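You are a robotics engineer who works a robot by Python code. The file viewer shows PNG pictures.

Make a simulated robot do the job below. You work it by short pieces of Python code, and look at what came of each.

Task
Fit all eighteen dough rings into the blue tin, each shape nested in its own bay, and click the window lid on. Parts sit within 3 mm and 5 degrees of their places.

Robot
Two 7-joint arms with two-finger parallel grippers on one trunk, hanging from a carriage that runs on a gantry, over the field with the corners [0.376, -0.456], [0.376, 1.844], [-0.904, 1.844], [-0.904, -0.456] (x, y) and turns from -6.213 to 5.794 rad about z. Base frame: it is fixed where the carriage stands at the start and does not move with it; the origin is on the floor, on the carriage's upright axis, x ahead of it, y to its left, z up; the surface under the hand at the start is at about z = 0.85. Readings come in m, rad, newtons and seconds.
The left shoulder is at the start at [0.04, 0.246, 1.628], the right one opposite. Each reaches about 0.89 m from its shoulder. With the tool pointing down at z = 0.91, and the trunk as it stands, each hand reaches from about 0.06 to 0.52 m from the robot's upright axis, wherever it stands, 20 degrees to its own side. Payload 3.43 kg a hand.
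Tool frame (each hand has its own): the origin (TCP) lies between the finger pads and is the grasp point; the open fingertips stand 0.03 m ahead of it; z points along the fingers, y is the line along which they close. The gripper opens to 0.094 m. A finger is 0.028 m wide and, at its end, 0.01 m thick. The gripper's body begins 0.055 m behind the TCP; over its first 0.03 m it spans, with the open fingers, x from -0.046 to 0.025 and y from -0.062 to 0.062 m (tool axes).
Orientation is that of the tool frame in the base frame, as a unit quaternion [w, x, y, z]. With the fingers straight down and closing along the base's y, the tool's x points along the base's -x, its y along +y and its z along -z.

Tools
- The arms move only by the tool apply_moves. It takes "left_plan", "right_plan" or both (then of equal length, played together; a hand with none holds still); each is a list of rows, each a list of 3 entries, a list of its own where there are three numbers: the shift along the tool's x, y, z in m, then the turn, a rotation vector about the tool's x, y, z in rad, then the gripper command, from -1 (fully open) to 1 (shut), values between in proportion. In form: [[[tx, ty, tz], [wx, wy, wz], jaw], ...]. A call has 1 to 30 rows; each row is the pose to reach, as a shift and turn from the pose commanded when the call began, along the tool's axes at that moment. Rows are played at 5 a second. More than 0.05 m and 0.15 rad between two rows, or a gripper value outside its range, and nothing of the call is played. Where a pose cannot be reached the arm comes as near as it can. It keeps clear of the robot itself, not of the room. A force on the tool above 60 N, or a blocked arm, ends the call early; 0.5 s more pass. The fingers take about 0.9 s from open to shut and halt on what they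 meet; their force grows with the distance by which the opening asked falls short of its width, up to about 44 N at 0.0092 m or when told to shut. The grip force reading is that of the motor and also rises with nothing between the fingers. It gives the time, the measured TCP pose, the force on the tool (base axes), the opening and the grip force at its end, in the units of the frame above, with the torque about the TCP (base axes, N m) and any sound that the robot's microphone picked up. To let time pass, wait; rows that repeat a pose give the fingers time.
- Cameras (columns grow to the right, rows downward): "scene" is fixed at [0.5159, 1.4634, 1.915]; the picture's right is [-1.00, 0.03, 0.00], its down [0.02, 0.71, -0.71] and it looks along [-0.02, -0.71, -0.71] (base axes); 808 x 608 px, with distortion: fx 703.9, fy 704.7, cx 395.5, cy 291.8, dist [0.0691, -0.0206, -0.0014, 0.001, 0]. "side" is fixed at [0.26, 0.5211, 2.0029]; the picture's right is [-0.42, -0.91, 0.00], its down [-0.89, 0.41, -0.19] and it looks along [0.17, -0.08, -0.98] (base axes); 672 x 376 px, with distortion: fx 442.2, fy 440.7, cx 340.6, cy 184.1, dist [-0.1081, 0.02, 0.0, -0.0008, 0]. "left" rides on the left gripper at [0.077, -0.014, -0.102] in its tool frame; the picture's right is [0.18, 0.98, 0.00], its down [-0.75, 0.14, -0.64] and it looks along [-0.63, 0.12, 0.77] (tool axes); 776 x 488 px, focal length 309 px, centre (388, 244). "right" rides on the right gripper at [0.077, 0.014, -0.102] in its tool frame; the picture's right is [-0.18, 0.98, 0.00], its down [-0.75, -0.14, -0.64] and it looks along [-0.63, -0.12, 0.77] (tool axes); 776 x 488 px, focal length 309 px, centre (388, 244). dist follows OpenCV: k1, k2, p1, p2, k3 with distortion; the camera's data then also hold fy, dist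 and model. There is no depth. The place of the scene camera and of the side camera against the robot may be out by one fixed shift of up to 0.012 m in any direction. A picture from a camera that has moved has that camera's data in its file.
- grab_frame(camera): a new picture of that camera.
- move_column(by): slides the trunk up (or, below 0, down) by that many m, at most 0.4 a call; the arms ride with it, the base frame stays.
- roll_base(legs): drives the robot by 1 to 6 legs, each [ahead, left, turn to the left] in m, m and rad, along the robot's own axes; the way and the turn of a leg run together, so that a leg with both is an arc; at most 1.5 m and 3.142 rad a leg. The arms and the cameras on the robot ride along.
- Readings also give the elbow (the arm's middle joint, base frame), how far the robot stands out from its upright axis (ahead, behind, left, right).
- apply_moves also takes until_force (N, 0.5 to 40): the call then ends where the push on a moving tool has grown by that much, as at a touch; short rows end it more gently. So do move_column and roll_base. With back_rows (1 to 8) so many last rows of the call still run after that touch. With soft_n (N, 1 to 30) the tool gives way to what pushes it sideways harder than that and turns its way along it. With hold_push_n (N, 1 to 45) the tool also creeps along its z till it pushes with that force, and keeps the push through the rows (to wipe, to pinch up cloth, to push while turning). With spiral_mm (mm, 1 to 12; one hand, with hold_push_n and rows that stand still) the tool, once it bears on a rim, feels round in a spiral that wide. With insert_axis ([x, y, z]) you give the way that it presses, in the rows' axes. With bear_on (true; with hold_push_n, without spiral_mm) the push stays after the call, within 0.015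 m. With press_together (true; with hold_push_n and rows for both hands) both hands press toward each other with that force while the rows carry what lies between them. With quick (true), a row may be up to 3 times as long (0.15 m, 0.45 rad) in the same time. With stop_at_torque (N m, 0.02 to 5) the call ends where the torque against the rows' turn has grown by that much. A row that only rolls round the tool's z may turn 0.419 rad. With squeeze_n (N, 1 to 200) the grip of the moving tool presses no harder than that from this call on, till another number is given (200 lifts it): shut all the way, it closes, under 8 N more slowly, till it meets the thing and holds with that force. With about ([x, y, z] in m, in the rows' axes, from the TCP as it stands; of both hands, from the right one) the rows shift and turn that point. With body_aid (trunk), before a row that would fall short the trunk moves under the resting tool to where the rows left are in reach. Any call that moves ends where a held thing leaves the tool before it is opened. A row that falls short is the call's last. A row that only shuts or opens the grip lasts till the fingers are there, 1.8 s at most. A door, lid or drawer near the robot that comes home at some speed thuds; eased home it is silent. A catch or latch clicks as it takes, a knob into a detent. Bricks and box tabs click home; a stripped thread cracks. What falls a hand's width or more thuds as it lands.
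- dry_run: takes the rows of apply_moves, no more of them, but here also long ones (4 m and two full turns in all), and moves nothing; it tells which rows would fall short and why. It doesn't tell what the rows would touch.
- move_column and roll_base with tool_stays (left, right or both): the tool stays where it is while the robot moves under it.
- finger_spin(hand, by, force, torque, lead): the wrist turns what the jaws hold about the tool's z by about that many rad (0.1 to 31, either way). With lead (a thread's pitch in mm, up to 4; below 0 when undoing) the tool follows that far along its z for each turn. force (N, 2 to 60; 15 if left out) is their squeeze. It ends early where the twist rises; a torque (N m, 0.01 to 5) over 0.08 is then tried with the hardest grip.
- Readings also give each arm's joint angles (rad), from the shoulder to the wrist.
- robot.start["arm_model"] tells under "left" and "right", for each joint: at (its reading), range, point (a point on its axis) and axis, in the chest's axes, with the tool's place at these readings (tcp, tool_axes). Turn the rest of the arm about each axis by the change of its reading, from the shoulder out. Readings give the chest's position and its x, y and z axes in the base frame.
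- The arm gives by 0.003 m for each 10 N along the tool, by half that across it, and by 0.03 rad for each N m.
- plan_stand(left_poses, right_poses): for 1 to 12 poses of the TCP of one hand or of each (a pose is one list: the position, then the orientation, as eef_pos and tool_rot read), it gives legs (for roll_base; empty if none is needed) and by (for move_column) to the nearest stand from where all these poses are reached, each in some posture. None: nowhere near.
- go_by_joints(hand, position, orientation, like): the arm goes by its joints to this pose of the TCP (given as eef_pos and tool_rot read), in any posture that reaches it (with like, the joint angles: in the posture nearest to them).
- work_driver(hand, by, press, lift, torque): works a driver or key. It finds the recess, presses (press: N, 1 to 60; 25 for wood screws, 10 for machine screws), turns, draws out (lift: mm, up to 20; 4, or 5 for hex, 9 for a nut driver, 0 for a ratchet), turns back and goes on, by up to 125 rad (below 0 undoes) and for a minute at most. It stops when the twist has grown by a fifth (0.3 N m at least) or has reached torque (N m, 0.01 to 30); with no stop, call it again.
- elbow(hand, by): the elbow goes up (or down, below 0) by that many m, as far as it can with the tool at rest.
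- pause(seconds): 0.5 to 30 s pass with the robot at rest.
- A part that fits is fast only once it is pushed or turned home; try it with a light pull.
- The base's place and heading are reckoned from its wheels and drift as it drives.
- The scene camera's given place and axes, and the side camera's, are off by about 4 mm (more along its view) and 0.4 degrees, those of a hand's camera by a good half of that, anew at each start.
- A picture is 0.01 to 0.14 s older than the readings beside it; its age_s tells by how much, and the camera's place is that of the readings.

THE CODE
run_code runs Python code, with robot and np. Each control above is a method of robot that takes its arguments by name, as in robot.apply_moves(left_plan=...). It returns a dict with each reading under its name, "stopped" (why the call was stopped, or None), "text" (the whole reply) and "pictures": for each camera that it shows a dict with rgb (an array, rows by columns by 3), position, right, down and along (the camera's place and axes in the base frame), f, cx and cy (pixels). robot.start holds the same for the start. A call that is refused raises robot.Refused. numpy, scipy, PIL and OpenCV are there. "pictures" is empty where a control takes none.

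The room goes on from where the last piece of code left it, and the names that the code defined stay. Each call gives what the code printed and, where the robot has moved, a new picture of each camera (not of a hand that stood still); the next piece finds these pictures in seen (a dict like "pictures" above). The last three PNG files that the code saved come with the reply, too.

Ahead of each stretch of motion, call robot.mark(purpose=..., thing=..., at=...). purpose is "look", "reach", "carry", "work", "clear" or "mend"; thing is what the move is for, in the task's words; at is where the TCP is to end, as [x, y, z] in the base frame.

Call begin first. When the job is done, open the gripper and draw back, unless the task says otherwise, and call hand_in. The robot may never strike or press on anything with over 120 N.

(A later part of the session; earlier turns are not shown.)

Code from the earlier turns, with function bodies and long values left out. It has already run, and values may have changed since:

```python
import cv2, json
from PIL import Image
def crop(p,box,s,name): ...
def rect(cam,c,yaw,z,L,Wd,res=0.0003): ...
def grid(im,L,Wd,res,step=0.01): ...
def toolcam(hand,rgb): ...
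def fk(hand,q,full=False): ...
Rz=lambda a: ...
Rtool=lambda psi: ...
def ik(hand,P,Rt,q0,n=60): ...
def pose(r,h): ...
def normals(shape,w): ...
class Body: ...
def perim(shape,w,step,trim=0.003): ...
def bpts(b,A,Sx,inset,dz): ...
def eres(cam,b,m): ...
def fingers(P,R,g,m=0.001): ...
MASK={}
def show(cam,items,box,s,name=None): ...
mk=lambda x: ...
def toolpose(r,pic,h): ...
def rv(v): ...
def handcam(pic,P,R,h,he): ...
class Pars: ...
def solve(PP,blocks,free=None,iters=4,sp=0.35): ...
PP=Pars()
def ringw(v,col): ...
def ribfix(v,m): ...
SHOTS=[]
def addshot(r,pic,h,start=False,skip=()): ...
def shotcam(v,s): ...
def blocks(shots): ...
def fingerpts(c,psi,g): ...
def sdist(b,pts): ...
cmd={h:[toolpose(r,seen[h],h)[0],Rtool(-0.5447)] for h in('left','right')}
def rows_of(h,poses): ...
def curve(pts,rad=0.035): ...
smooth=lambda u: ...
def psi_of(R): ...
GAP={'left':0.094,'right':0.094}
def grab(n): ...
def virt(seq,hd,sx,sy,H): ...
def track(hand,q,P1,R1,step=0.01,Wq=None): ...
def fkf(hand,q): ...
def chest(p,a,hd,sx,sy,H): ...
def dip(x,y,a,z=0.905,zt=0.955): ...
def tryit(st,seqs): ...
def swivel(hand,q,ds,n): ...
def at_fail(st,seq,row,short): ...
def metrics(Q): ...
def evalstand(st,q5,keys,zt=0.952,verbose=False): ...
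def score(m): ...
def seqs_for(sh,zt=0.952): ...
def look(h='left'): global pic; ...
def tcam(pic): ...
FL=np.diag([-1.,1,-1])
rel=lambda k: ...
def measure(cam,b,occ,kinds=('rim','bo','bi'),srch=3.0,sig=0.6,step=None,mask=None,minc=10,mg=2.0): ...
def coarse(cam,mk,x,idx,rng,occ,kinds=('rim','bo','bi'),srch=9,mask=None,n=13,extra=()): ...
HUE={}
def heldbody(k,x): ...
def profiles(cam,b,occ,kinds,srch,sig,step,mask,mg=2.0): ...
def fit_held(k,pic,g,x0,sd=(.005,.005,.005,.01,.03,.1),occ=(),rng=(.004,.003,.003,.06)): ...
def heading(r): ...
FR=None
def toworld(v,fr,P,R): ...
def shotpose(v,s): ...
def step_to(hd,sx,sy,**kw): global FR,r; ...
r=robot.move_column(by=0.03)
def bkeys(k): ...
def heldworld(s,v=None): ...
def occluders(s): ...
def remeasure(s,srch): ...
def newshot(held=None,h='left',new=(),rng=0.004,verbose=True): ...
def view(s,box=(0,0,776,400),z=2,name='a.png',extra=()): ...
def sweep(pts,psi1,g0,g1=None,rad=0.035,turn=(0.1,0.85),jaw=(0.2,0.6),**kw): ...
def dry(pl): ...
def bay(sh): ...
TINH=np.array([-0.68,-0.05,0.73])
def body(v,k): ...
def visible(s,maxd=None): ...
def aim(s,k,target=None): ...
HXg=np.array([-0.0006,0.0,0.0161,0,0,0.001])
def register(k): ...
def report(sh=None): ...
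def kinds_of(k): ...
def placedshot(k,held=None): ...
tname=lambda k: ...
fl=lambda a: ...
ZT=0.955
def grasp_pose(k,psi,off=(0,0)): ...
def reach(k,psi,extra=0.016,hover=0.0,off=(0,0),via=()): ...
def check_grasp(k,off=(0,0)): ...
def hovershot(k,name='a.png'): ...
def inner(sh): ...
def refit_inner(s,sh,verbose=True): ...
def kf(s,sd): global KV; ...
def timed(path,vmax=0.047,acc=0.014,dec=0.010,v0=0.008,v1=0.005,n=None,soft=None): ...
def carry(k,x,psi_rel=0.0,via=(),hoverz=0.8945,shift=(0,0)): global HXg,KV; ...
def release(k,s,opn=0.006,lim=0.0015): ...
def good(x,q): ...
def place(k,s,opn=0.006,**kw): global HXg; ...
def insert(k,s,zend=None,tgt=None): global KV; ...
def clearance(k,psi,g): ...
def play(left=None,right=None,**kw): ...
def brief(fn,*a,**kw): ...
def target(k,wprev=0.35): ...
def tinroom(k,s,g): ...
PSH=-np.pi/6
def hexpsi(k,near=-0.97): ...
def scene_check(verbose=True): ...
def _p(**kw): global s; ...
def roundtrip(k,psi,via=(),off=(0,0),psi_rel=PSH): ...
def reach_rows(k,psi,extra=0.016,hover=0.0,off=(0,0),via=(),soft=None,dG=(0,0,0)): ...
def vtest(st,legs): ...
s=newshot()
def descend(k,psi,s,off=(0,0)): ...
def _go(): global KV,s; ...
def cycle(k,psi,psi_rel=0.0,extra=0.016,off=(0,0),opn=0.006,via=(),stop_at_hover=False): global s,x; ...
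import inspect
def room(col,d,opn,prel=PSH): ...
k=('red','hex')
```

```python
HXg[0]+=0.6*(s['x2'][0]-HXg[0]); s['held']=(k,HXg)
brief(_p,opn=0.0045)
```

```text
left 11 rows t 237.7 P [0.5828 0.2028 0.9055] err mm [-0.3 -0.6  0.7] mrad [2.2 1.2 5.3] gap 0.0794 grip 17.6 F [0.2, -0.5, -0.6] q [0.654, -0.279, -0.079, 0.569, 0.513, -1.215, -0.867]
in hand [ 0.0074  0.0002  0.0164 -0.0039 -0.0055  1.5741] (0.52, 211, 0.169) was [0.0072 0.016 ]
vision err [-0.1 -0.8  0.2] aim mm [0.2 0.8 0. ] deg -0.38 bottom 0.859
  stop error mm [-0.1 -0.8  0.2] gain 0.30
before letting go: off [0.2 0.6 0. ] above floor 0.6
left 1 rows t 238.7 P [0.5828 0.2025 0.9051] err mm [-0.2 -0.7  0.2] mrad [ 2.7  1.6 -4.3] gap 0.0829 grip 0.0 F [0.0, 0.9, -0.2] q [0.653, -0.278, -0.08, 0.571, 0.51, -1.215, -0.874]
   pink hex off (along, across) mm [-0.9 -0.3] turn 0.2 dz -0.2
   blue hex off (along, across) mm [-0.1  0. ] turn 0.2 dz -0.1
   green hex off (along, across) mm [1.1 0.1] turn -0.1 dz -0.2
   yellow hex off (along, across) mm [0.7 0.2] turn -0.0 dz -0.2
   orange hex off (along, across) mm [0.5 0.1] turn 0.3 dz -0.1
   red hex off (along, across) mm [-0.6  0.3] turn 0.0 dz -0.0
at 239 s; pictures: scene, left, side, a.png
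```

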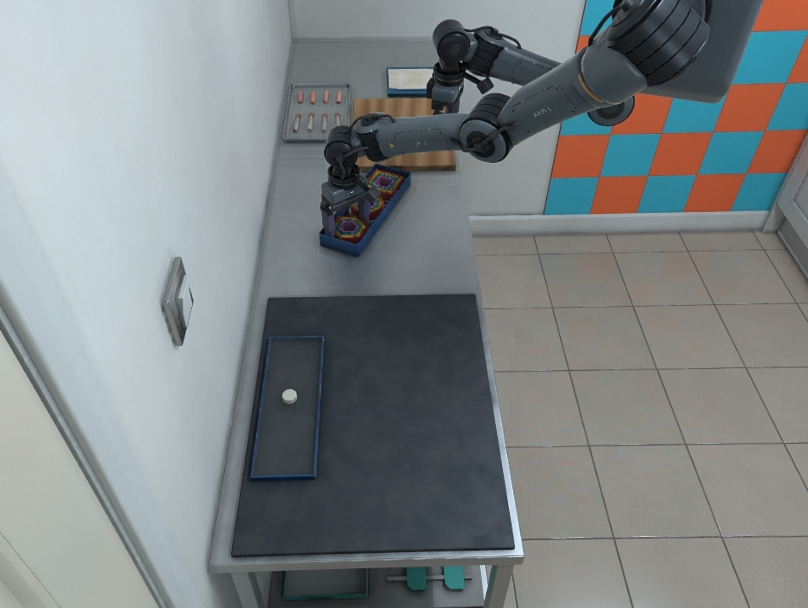

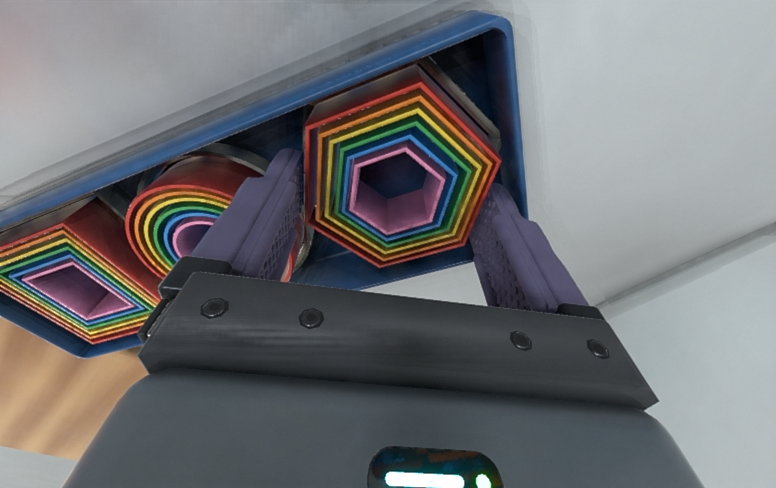

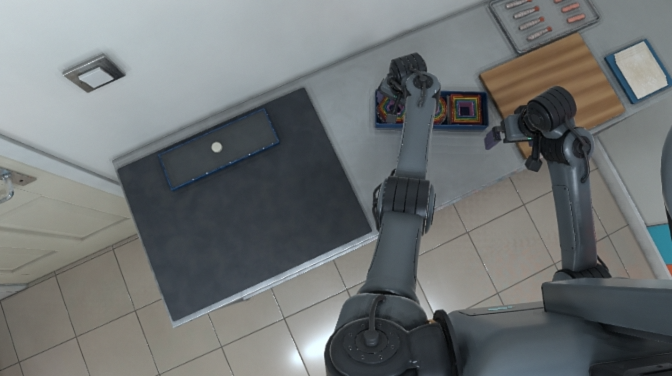

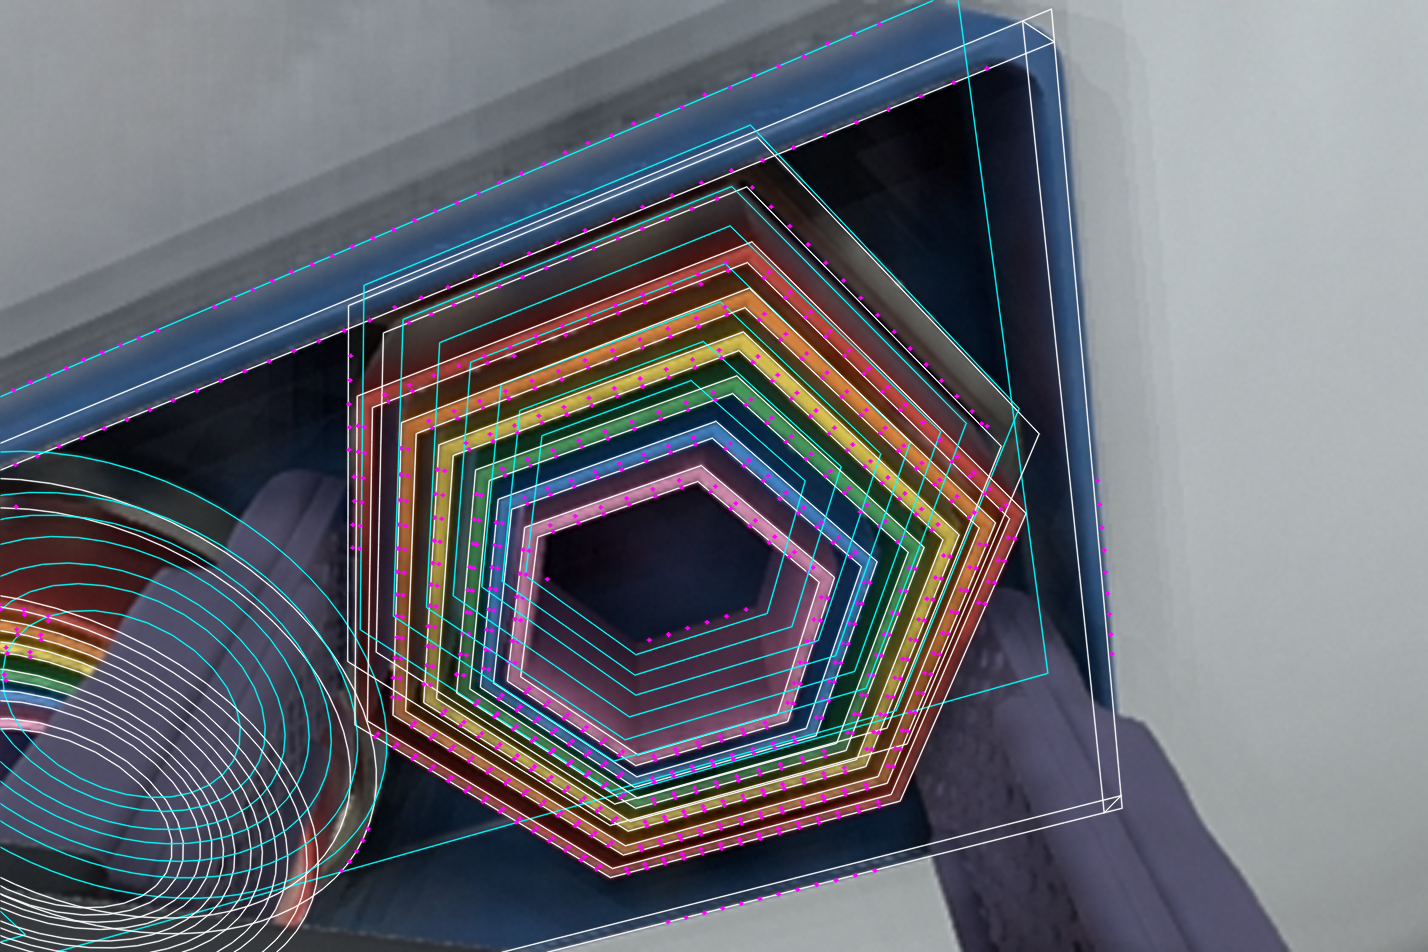

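```python
KN=np.array([0.677,0.6845,0.889])
cand=[]
for i,t in enumerate(SHOTS):
    c=shotcam(PP.v,t); d=(KN-c.pos); 
    uv=c.proj(KN[None])[0] if True else None
    H,W=c.rgb.shape[:2]
    z=(c.R@d)[2] if c.R.shape==(3,3) else 0
    if z>0 and 10<uv[0]<W-10 and 10<uv[1]<H-10:
        mk=MASK[t['h']][int(uv[1]),int(uv[0])] if t['h'] in MASK else None
        cand.append((i,t['h'],uv.round(0),round(float(np.linalg.norm(d)),3),mk))
for c_ in cand: print(c_)
print([a for a in dir(shotcam(PP.v,SHOTS[0])) if not a.startswith('_')]); print([a for a in dir(body(PP.v,'tin')) if not a.startswith('_')])
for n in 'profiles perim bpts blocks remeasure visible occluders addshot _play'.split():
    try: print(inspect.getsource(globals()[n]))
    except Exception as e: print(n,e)
```

```text
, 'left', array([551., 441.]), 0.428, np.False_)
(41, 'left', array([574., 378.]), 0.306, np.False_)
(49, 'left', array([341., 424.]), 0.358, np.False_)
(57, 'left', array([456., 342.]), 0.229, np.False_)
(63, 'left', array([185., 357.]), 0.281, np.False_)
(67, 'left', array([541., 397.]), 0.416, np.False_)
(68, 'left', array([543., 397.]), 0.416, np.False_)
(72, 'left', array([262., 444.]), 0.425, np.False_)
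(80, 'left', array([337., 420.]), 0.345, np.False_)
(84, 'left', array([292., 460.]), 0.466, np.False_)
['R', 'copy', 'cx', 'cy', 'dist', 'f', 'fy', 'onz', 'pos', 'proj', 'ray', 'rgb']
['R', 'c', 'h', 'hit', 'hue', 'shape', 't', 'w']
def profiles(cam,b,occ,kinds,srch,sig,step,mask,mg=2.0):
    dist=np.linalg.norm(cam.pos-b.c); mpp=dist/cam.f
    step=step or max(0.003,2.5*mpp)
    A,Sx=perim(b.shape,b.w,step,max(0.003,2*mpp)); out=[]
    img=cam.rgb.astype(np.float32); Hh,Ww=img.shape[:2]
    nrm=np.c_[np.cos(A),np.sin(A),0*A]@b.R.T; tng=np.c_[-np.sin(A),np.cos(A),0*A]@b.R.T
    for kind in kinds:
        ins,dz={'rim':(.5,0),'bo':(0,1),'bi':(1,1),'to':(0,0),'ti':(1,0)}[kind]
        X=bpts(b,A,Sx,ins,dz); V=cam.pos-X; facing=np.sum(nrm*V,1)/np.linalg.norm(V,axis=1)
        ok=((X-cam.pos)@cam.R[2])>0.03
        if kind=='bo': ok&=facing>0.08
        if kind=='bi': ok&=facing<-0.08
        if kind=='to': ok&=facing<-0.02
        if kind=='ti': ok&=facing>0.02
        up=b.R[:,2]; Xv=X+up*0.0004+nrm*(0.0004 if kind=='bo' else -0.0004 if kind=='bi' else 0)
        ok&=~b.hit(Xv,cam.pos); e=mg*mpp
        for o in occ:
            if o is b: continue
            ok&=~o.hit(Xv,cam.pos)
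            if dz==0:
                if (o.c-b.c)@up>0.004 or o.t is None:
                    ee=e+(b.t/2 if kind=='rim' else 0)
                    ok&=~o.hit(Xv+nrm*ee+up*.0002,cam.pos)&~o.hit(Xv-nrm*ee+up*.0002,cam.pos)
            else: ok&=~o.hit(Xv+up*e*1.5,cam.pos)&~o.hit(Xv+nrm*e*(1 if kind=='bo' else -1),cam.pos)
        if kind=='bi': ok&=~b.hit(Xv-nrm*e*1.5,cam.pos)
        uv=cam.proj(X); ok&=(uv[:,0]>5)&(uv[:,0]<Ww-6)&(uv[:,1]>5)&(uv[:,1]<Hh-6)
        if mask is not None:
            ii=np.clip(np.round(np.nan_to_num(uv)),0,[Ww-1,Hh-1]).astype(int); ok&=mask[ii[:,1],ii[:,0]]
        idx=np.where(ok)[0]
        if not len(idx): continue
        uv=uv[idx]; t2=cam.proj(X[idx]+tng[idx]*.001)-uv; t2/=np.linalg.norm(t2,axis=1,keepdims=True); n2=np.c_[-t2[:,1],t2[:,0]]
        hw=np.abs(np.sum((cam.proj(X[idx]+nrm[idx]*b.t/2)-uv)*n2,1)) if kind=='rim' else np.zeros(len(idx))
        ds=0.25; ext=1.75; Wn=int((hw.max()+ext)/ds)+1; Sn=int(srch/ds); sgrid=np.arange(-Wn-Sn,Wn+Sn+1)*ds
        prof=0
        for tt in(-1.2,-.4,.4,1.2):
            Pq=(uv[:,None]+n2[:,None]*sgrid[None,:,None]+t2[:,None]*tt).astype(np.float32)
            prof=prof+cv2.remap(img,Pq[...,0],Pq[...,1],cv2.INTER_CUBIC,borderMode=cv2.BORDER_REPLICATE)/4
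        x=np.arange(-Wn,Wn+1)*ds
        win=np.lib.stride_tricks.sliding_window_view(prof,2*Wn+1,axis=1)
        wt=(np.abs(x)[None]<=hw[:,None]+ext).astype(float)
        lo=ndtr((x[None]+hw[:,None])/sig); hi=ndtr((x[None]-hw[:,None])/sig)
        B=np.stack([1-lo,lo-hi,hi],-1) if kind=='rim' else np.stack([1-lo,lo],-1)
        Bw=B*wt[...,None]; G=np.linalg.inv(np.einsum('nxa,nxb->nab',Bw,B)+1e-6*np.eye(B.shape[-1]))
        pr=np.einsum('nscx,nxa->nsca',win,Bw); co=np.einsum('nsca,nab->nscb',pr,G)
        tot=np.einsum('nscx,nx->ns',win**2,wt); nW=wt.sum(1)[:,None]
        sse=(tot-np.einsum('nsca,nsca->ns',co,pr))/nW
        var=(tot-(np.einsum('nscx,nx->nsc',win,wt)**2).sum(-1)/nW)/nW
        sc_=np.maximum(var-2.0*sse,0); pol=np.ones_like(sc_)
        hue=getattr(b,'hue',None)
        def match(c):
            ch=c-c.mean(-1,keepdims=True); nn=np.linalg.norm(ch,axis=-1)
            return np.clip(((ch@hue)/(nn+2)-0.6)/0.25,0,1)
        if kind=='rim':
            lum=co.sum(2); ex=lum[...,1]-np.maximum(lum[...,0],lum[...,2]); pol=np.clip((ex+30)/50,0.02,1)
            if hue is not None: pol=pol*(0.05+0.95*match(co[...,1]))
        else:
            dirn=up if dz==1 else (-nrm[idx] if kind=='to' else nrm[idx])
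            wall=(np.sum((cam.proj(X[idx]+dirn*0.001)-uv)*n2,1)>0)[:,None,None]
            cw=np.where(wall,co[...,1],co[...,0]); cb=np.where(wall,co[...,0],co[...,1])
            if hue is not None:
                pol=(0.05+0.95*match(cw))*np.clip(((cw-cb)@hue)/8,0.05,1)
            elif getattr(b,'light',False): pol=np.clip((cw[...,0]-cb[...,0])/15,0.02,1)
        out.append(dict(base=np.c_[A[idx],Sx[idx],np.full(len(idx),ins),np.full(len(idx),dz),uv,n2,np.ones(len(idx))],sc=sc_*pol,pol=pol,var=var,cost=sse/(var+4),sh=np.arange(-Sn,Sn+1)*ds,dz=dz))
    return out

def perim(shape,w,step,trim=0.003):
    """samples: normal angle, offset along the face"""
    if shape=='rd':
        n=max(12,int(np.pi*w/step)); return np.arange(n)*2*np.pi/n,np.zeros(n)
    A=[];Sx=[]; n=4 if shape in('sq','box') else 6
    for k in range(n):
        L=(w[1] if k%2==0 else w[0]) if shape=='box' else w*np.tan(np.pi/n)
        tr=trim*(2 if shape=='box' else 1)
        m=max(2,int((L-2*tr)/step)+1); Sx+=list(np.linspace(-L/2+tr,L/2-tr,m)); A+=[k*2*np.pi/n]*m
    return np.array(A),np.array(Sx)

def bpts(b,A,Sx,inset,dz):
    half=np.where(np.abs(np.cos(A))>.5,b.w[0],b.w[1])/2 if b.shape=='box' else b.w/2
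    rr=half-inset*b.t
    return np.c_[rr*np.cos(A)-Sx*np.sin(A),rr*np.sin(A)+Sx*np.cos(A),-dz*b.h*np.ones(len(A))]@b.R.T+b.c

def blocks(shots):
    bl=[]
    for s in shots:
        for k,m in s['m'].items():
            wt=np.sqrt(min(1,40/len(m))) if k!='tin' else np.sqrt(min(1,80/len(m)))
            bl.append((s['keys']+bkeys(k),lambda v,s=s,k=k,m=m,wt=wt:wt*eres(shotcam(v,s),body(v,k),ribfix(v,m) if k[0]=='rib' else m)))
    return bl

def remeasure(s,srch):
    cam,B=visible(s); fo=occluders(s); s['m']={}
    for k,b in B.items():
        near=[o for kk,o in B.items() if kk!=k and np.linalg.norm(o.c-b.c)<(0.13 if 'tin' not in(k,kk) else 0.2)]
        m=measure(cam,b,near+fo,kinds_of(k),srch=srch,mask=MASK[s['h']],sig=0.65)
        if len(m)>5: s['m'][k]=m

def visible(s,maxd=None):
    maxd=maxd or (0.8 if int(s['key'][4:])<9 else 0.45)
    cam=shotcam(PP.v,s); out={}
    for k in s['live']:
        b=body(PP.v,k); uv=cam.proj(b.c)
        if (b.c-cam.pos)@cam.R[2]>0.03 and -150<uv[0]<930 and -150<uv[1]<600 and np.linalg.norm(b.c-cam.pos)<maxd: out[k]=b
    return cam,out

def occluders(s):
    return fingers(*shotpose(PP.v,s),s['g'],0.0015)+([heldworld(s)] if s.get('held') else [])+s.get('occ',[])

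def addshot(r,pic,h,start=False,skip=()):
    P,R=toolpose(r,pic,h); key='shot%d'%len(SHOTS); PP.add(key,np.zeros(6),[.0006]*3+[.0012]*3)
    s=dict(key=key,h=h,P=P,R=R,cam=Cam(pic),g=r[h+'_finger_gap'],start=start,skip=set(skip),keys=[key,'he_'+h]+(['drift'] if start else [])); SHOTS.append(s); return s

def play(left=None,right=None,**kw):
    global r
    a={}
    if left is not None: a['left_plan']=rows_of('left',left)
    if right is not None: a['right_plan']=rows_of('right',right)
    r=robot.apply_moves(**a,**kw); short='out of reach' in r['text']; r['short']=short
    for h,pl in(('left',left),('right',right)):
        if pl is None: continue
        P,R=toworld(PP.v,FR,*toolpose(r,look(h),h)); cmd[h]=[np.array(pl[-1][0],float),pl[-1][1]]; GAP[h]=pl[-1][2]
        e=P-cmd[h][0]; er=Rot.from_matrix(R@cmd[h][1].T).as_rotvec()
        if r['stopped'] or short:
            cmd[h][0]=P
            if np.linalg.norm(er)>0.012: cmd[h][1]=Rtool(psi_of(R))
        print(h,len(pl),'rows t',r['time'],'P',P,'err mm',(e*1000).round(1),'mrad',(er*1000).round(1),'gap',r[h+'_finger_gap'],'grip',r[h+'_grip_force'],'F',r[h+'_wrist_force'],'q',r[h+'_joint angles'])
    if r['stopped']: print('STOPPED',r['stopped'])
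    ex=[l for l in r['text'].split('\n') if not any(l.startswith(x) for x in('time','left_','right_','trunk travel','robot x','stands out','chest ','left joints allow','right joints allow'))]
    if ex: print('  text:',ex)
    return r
at 239 s; pictures: none, as the robot has not moved
```

```python
print([(c_[0],c_[1],tuple(c_[2]),c_[3],c_[4]) for c_ in cand if c_[4] is None or c_[4]])
tiles=[]
for i,h,uv,d,mk in cand:
    if mk is None or mk:
        c=shotcam(PP.v,SHOTS[i]); rr=int(0.04*c.f/d); u,v=uv.astype(int)
        im=cv2.copyMakeBorder(c.rgb,100,100,100,100,cv2.BORDER_CONSTANT)[v+100-rr:v+100+rr,u+100-rr:u+100+rr]
        im=cv2.resize(im,(300,300),interpolation=cv2.INTER_CUBIC).copy(); cv2.putText(im,'%d %s %.2f'%(i,h,d),(5,20),0,.6,(255,255,0),1); tiles.append(im)
while len(tiles)%4: tiles.append(np.zeros((300,300,3),np.uint8))
Image.fromarray(np.vstack([np.hstack(tiles[i:i+4]) for i in range(0,len(tiles),4)])).save('a.png')
sc=grab('scene')['pictures']['scene']; crop(sc,(230,320,350,500),6,'b.png')
sd=grab('side')['pictures']['side']; crop(sd,(145,95,295,205),7,'c.png')
```

```text
[(0, 'scene', (np.float64(289.0), np.float64(395.0)), 1.3, None), (1, 'side', (np.float64(216.0), np.float64(146.0)), 1.201, None), (4, 'left', (np.float64(609.0), np.float64(202.0)), 0.532, np.True_), (6, 'left', (np.float64(715.0), np.float64(304.0)), 0.427, np.True_), (8, 'left', (np.float64(727.0), np.float64(322.0)), 0.377, np.True_)]
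at 239 s; pictures: a.png, b.png, c.png
```

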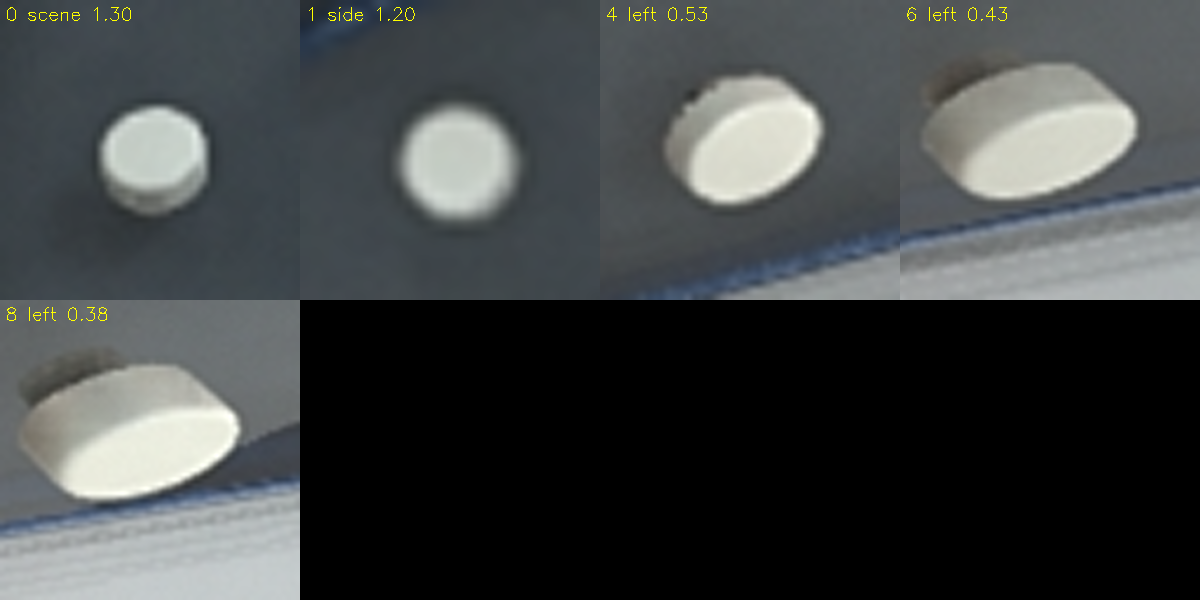

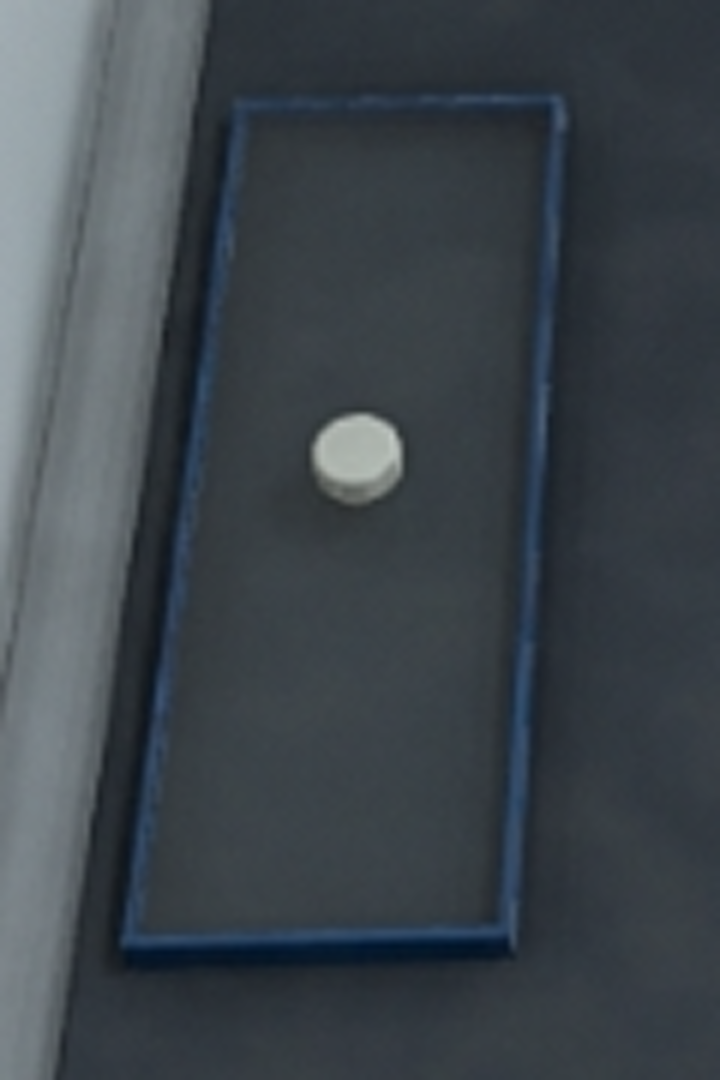

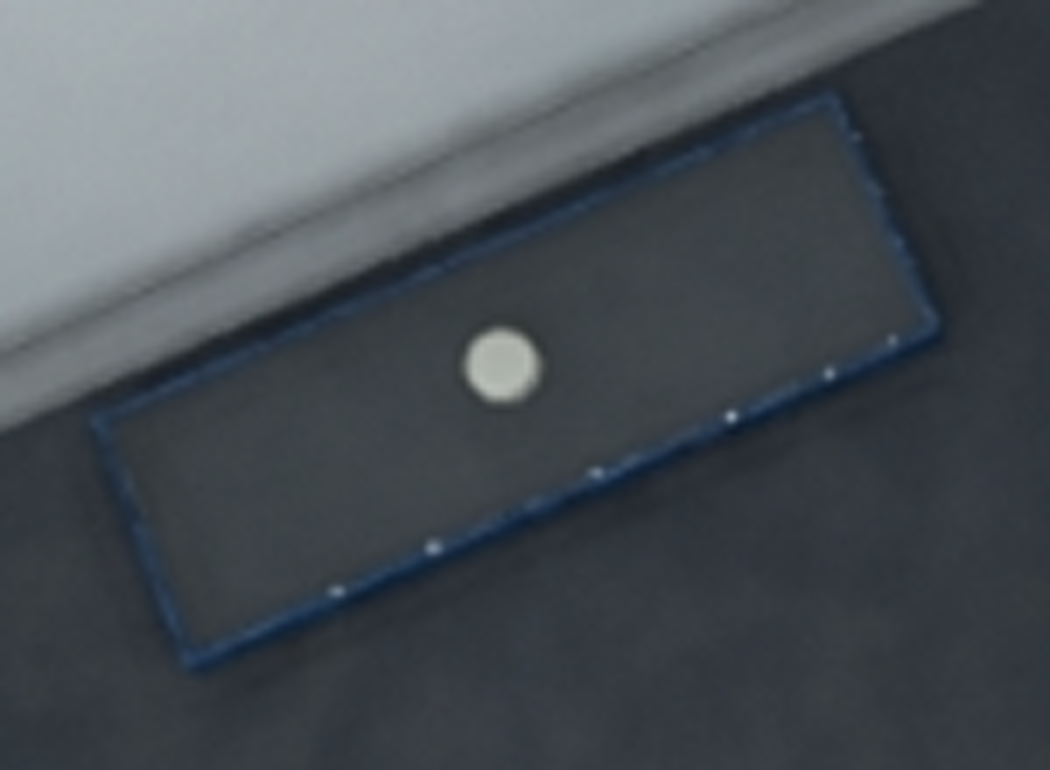

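```python
def lidbody(c,R,d):
    b=Body('box',np.array(c,float),R,(d[0],d[1]),d[2],d[3]); b.hue=TINH; return b
def knobbody(c,R,kn):
    return Body('rd',np.array(c,float)+R@[kn[0],kn[1],kn[2]],R,kn[3],1e-5,kn[4])
LQ=Pars(); LQ.add('p',[0.677,0.6845,0.872,np.pi/2],[.005,.005,.003,.05]); LQ.add('d',[0.313,0.108,0.004,0.012],[.004,.004,.002,.003]); LQ.add('k',[0,0,0.018,0.026,0.010],[.001,.001,.005,.003,.003])
lb=lambda v:lidbody(v['p'][:3],Rz(v['p'][3]),v['d']); kb=lambda v:knobbody(v['p'][:3],Rz(v['p'][3]),v['k'])
views=[]
for i,t in enumerate(SHOTS):
    c=shotcam(PP.v,t)
    if i>1 and np.linalg.norm(c.pos-KN)>0.55: continue
    occ=[] if i<2 else occluders(t)+[body(PP.v,kk) for kk in t.get('live',[]) if kk!='tin' and len(kk)==2 and kk[0] in HUE]
    views.append((i,c,occ,MASK.get(t['h'])))
for sr in (4,2.5,1.5,1.5):
    bl=[]; info=[]
    for i,c,occ,mk in views:
        m=measure(c,lb(LQ.v),occ,('rim','bo','to'),srch=sr if i>1 else min(sr,2),mask=mk,sig=.7); m2=measure(c,kb(LQ.v),occ,('to','ti','bo'),srch=sr if i>1 else min(sr,2),mask=mk,sig=.7,step=0.002)
        if len(m)>8: bl.append((['p','d'],lambda v,c=c,m=m:eres(c,lb(v),m)*np.sqrt(min(1,60/len(m)))))
        if len(m2)>8: bl.append((['p','k'],lambda v,c=c,m2=m2:eres(c,kb(v),m2)))
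        if len(m)>8: info.append((i,c,m,m2))
    q=solve(LQ,bl,iters=3,sp=.5); print(q,LQ.v)
print(LQ.post)
for i,c,m,m2 in info: print(i,len(m),np.round(np.median(np.abs(eres(c,lb(LQ.v),m))),2),len(m2),np.round(np.median(np.abs(eres(c,kb(LQ.v),m2))),2) if len(m2) else '')
I={a[0]:a for a in info}
i,c,m,m2=I[4]; show(c,[(lb(LQ.v),m),(kb(LQ.v),m2)],(480,80,776,340),4,'a.png')
i,c,m,m2=I[8]; show(c,[(lb(LQ.v),m),(kb(LQ.v),m2)],(560,220,776,400),6,'b.png')
```

```text
(2136, 0.177) {'p': array([0.6774, 0.6843, 0.8725, 1.5698]), 'd': array([0.3111, 0.1066, 0.0031, 0.0128]), 'k': array([-0.0001,  0.0002,  0.0167,  0.0258,  0.0093])}
(2109, 0.158) {'p': array([0.6775, 0.6843, 0.8724, 1.5698]), 'd': array([0.3111, 0.1068, 0.0026, 0.0127]), 'k': array([-0.0001,  0.0003,  0.0167,  0.0258,  0.0092])}
(2066, 0.151) {'p': array([0.6776, 0.6843, 0.8724, 1.5698]), 'd': array([0.3113, 0.107 , 0.0024, 0.0126]), 'k': array([-0.0001,  0.0003,  0.0168,  0.0258,  0.0092])}
(2021, 0.154) {'p': array([0.6776, 0.6843, 0.8723, 1.5697]), 'd': array([0.3112, 0.1069, 0.0021, 0.0126]), 'k': array([-0.0001,  0.0003,  0.0168,  0.0258,  0.0092])}
{'p': array([0.0001, 0.    , 0.    , 0.0003]), 'd': array([0.0001, 0.0001, 0.0001, 0.0001]), 'k': array([0.0001, 0.0002, 0.0001, 0.0001, 0.0002])}
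0 329 0.14 58 0.14
1 204 0.19 56 0.22
4 208 0.18 57 0.07
6 127 0.46 58 0.1
8 79 0.13 57 0.22
9 51 0.13 0 
15 68 0.07 0 
23 112 0.16 0 
36 45 0.47 0 
41 64 0.39 0 
45 79 0.07 0 
53 46 0.11 0 
57 136 0.13 0 
63 85 0.12 0 
67 35 0.17 0 
68 37 0.32 0 
76 30 0.31 0
at 239 s; pictures: a.png, b.png
```

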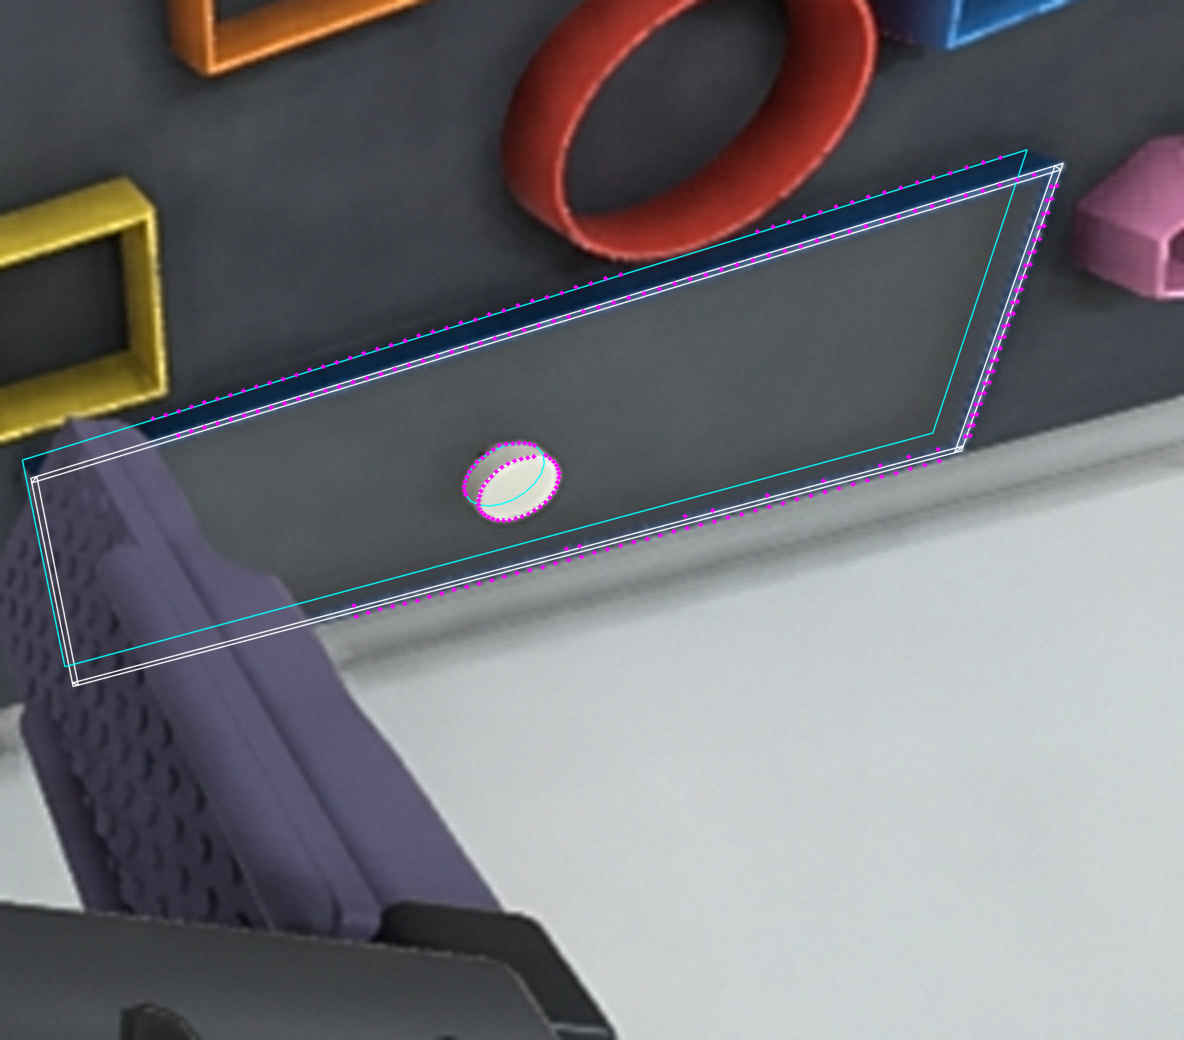

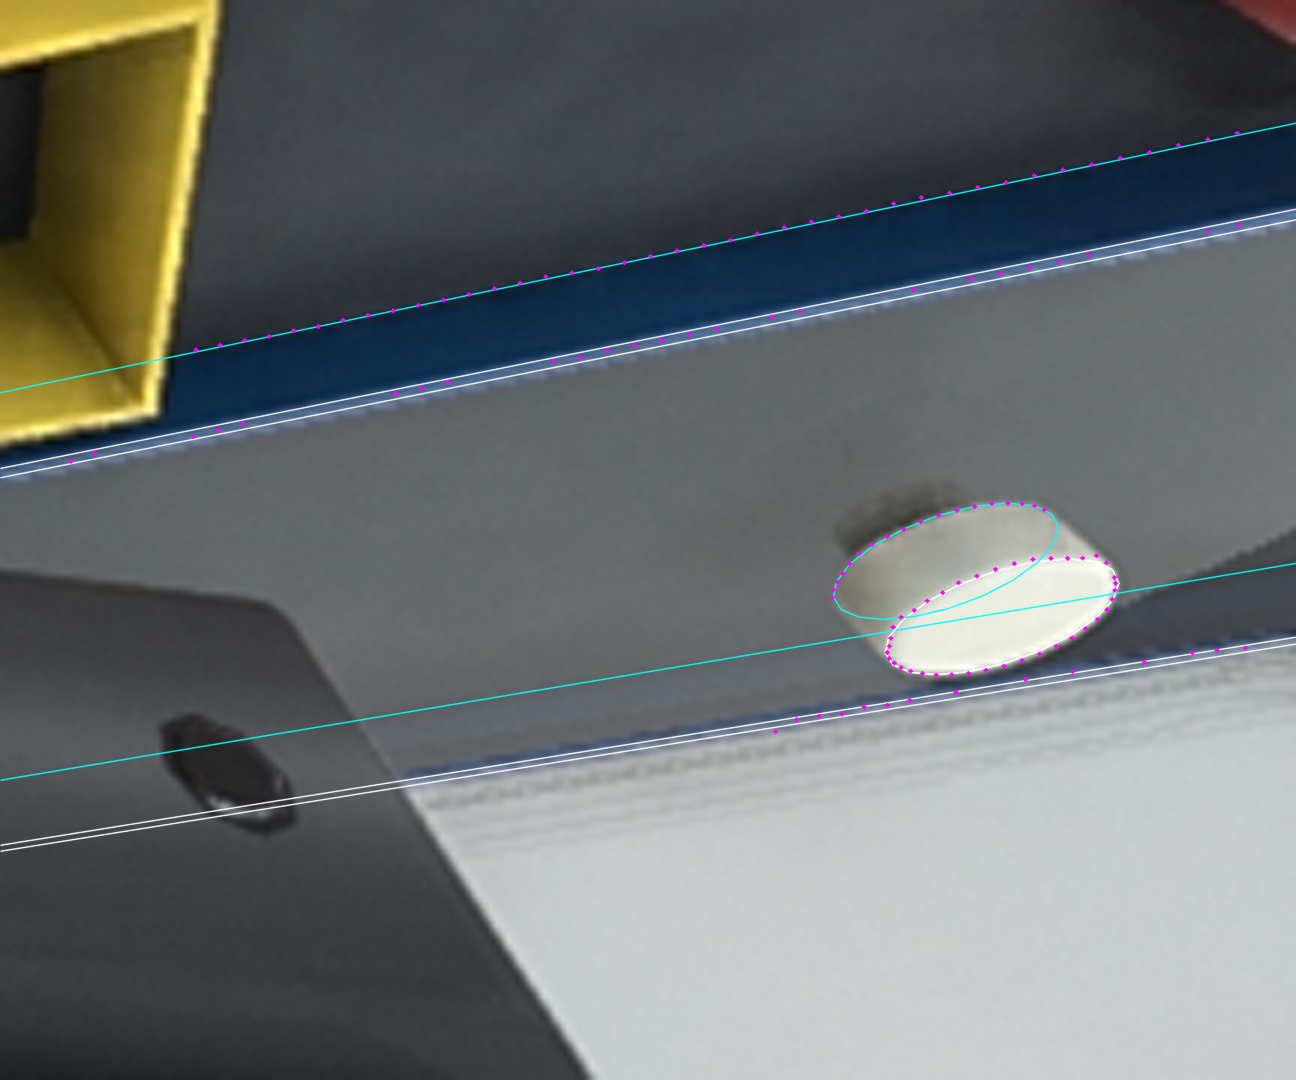

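```python
# is the lid still where it was? (fresh scene picture)
c=shotcam(PP.v,SHOTS[0]); c.rgb=grab('scene')['pictures']['scene']['rgb']
m=measure(c,lb(LQ.v),[],('rim','bo','to'),srch=2,sig=.7); m2=measure(c,kb(LQ.v),[],('to','ti','bo'),srch=2,sig=.7,step=.002)
e1,e2=np.median(np.abs(eres(c,lb(LQ.v),m))),np.median(np.abs(eres(c,kb(LQ.v),m2))); print(len(m),e1,len(m2),e2)
assert len(m)>250 and e1<0.3 and e2<0.3
G=np.array([0.6775,0.6844,0.9055]); psiL=LQ.v['p'][3]-np.pi/2; P=cmd['left'][0]
pl=sweep([[P[0],P[1],ZT],[G[0],G[1],ZT],G],psiL,GAP['left'],0.046,rad=[0.022,0.02],jaw=(0.1,0.5)); dry(pl)
print(np.array([np.r_[p,np.degrees(psi_of(R)),g] for p,R,g in pl]).round(4))
robot.mark(purpose="reach",thing="window lid",at=fl(G))
play(left=pl); picG=pic; rG=r
```

```text
332 0.13662618562738396 56 0.13424948813643467
[[  0.583    0.2032   0.9143 -55.6838   0.0835]
 [  0.583    0.2032   0.9311 -55.6838   0.0835]
 [  0.5851   0.214    0.9507 -55.6838   0.0835]
 [  0.591    0.2441   0.955  -55.6838   0.0835]
 [  0.5976   0.2774   0.955  -54.8547   0.0784]
 [  0.6041   0.3107   0.955  -51.6618   0.0719]
 [  0.6107   0.344    0.955  -46.5619   0.0654]
 [  0.6172   0.3773   0.955  -40.0797   0.0589]
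 [  0.6237   0.4106   0.955  -32.7397   0.0525]
 [  0.6303   0.4439   0.955  -25.0667   0.046 ]
 [  0.6368   0.4772   0.955  -17.5854   0.046 ]
 [  0.6434   0.5106   0.955  -10.8203   0.046 ]
 [  0.6499   0.5439   0.955   -5.2961   0.046 ]
 [  0.6564   0.5772   0.955   -1.5376   0.046 ]
 [  0.663    0.6105   0.955   -0.0693   0.046 ]
 [  0.6692   0.6421   0.955   -0.0654   0.046 ]
 [  0.6744   0.6686   0.9546  -0.0654   0.046 ]
 [  0.6771   0.6825   0.9396  -0.0654   0.046 ]
 [  0.6775   0.6844   0.9232  -0.0654   0.046 ]
 [  0.6775   0.6844   0.9117  -0.0654   0.046 ]
 [  0.6775   0.6844   0.9055  -0.0654   0.046 ]]
left 21 rows t 243.4 P [0.6784 0.6838 0.9056] err mm [ 0.9 -0.6  0.1] mrad [-3.2  3.3 -1.7] gap 0.0461 grip 0.1 F [0.5, -0.2, 0.1] q [0.688, 0.312, 0.627, 0.499, 0.496, -1.185, -0.785]
at 243 s; pictures: scene, left, side
```

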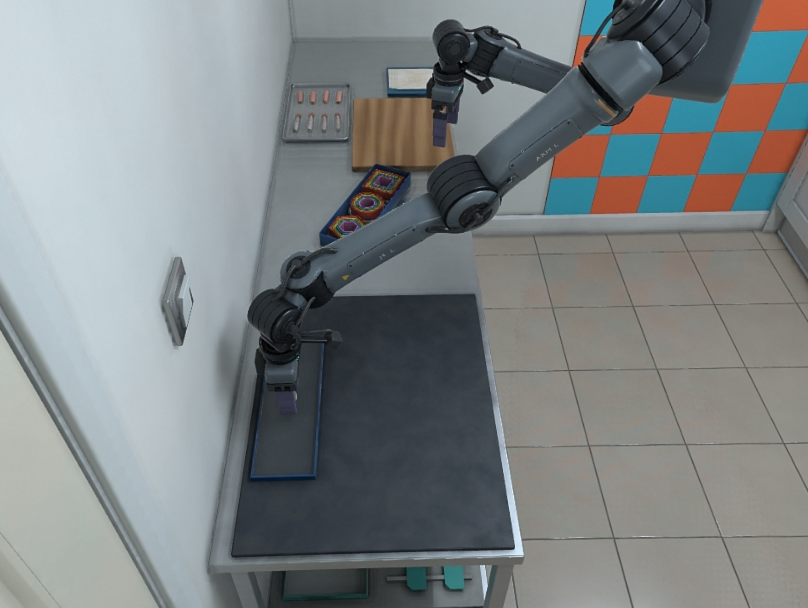

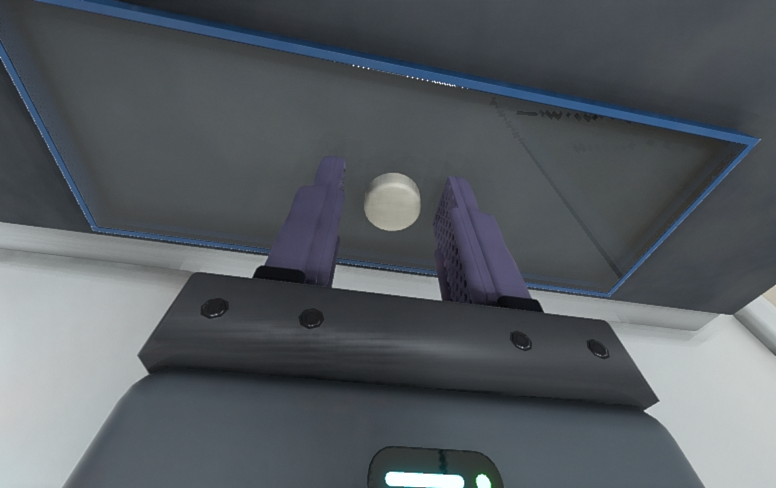

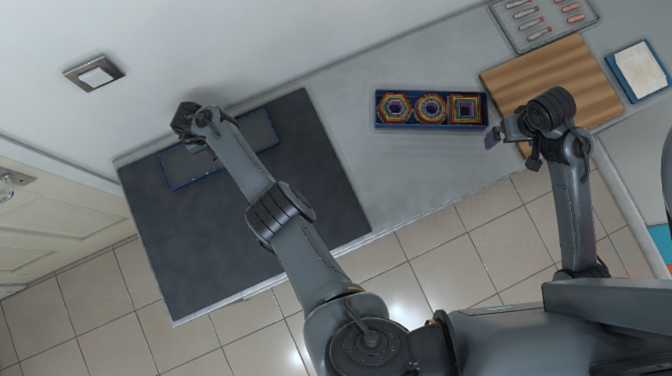

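```python
def lidR(x): return rv([x[3],x[4],0])@FL@Rz(x[5])
def fit_lid(pic,g,x0,free_dims=False,srs=(4,2.5,1.5,1.5),kinds=('rim','bo','to'),sd=(.005,.005,.005,.02,.03,.05),occ=()):
    c=tcam(pic); fo=fingers(np.zeros(3),np.eye(3),g,0.001)+list(occ)
    Q=Pars(); Q.add('x',x0,sd); Q.add('d',LD,[.001,.001,.001,.001] if free_dims else [1e-6]*4); Q.add('k',LK,[.0005,.0005,.0005,.0005,.0005] if free_dims else [1e-6]*5)
    L=lambda v:lidbody(v['x'][:3],lidR(v['x']),v['d']); K=lambda v:knobbody(v['x'][:3],lidR(v['x']),v['k'])
    for sr in srs:
        m=measure(c,L(Q.v),fo,kinds,srch=sr,mask=MASK['left'],sig=.7); m2=measure(c,K(Q.v),fo,('to','ti','bo'),srch=sr,mask=MASK['left'],sig=.7,step=.002,minc=6)
        q=solve(Q,[(['x','d'],lambda v:eres(c,L(v),m)),(['x','k'],lambda v:eres(c,K(v),m2))],iters=3,sp=.6)
    return Q,c,[(L(Q.v),m),(K(Q.v),m2)],q
LD=LQ.v['d'].copy(); LD[2]=0.0028; LK=LQ.v['k'].copy(); LK[:2]=0
P,R=toworld(PP.v,FR,*toolpose(rG,picG,'left')); x0=np.r_[R.T@(LQ.v['p'][:3]-P),0,0,np.pi/2]; print(FL,x0)
Q,c,it,q=fit_lid(picG,rG['left_finger_gap'],x0,True); print(q,Q.v,Q.post)
show(c,it,(0,0,400,300),3.5,'a.png'); show(c,it,(376,40,776,340),3.5,'b.png')
pr=grab('right')['pictures']['right']; Image.fromarray(pr['rgb']).save('c.png')
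```

```text
[[-1.  0.  0.]
 [ 0.  1.  0.]
 [ 0.  0. -1.]] [0.0007 0.0006 0.0333 0.     0.     1.5708]
(453, 0.102) {'x': array([ 0.0005,  0.0005,  0.0326, -0.001 , -0.0032,  1.5719]), 'd': array([0.3114, 0.1069, 0.0029, 0.0126]), 'k': array([-0.0003,  0.0002,  0.0166,  0.0256,  0.0092])} {'x': array([0.0002, 0.0001, 0.0004, 0.0007, 0.0013, 0.0003]), 'd': array([0.0009, 0.0003, 0.0001, 0.0006]), 'k': array([0.0002, 0.0003, 0.0004, 0.0002, 0.0003])}
at 243 s; pictures: a.png, b.png, c.png
```

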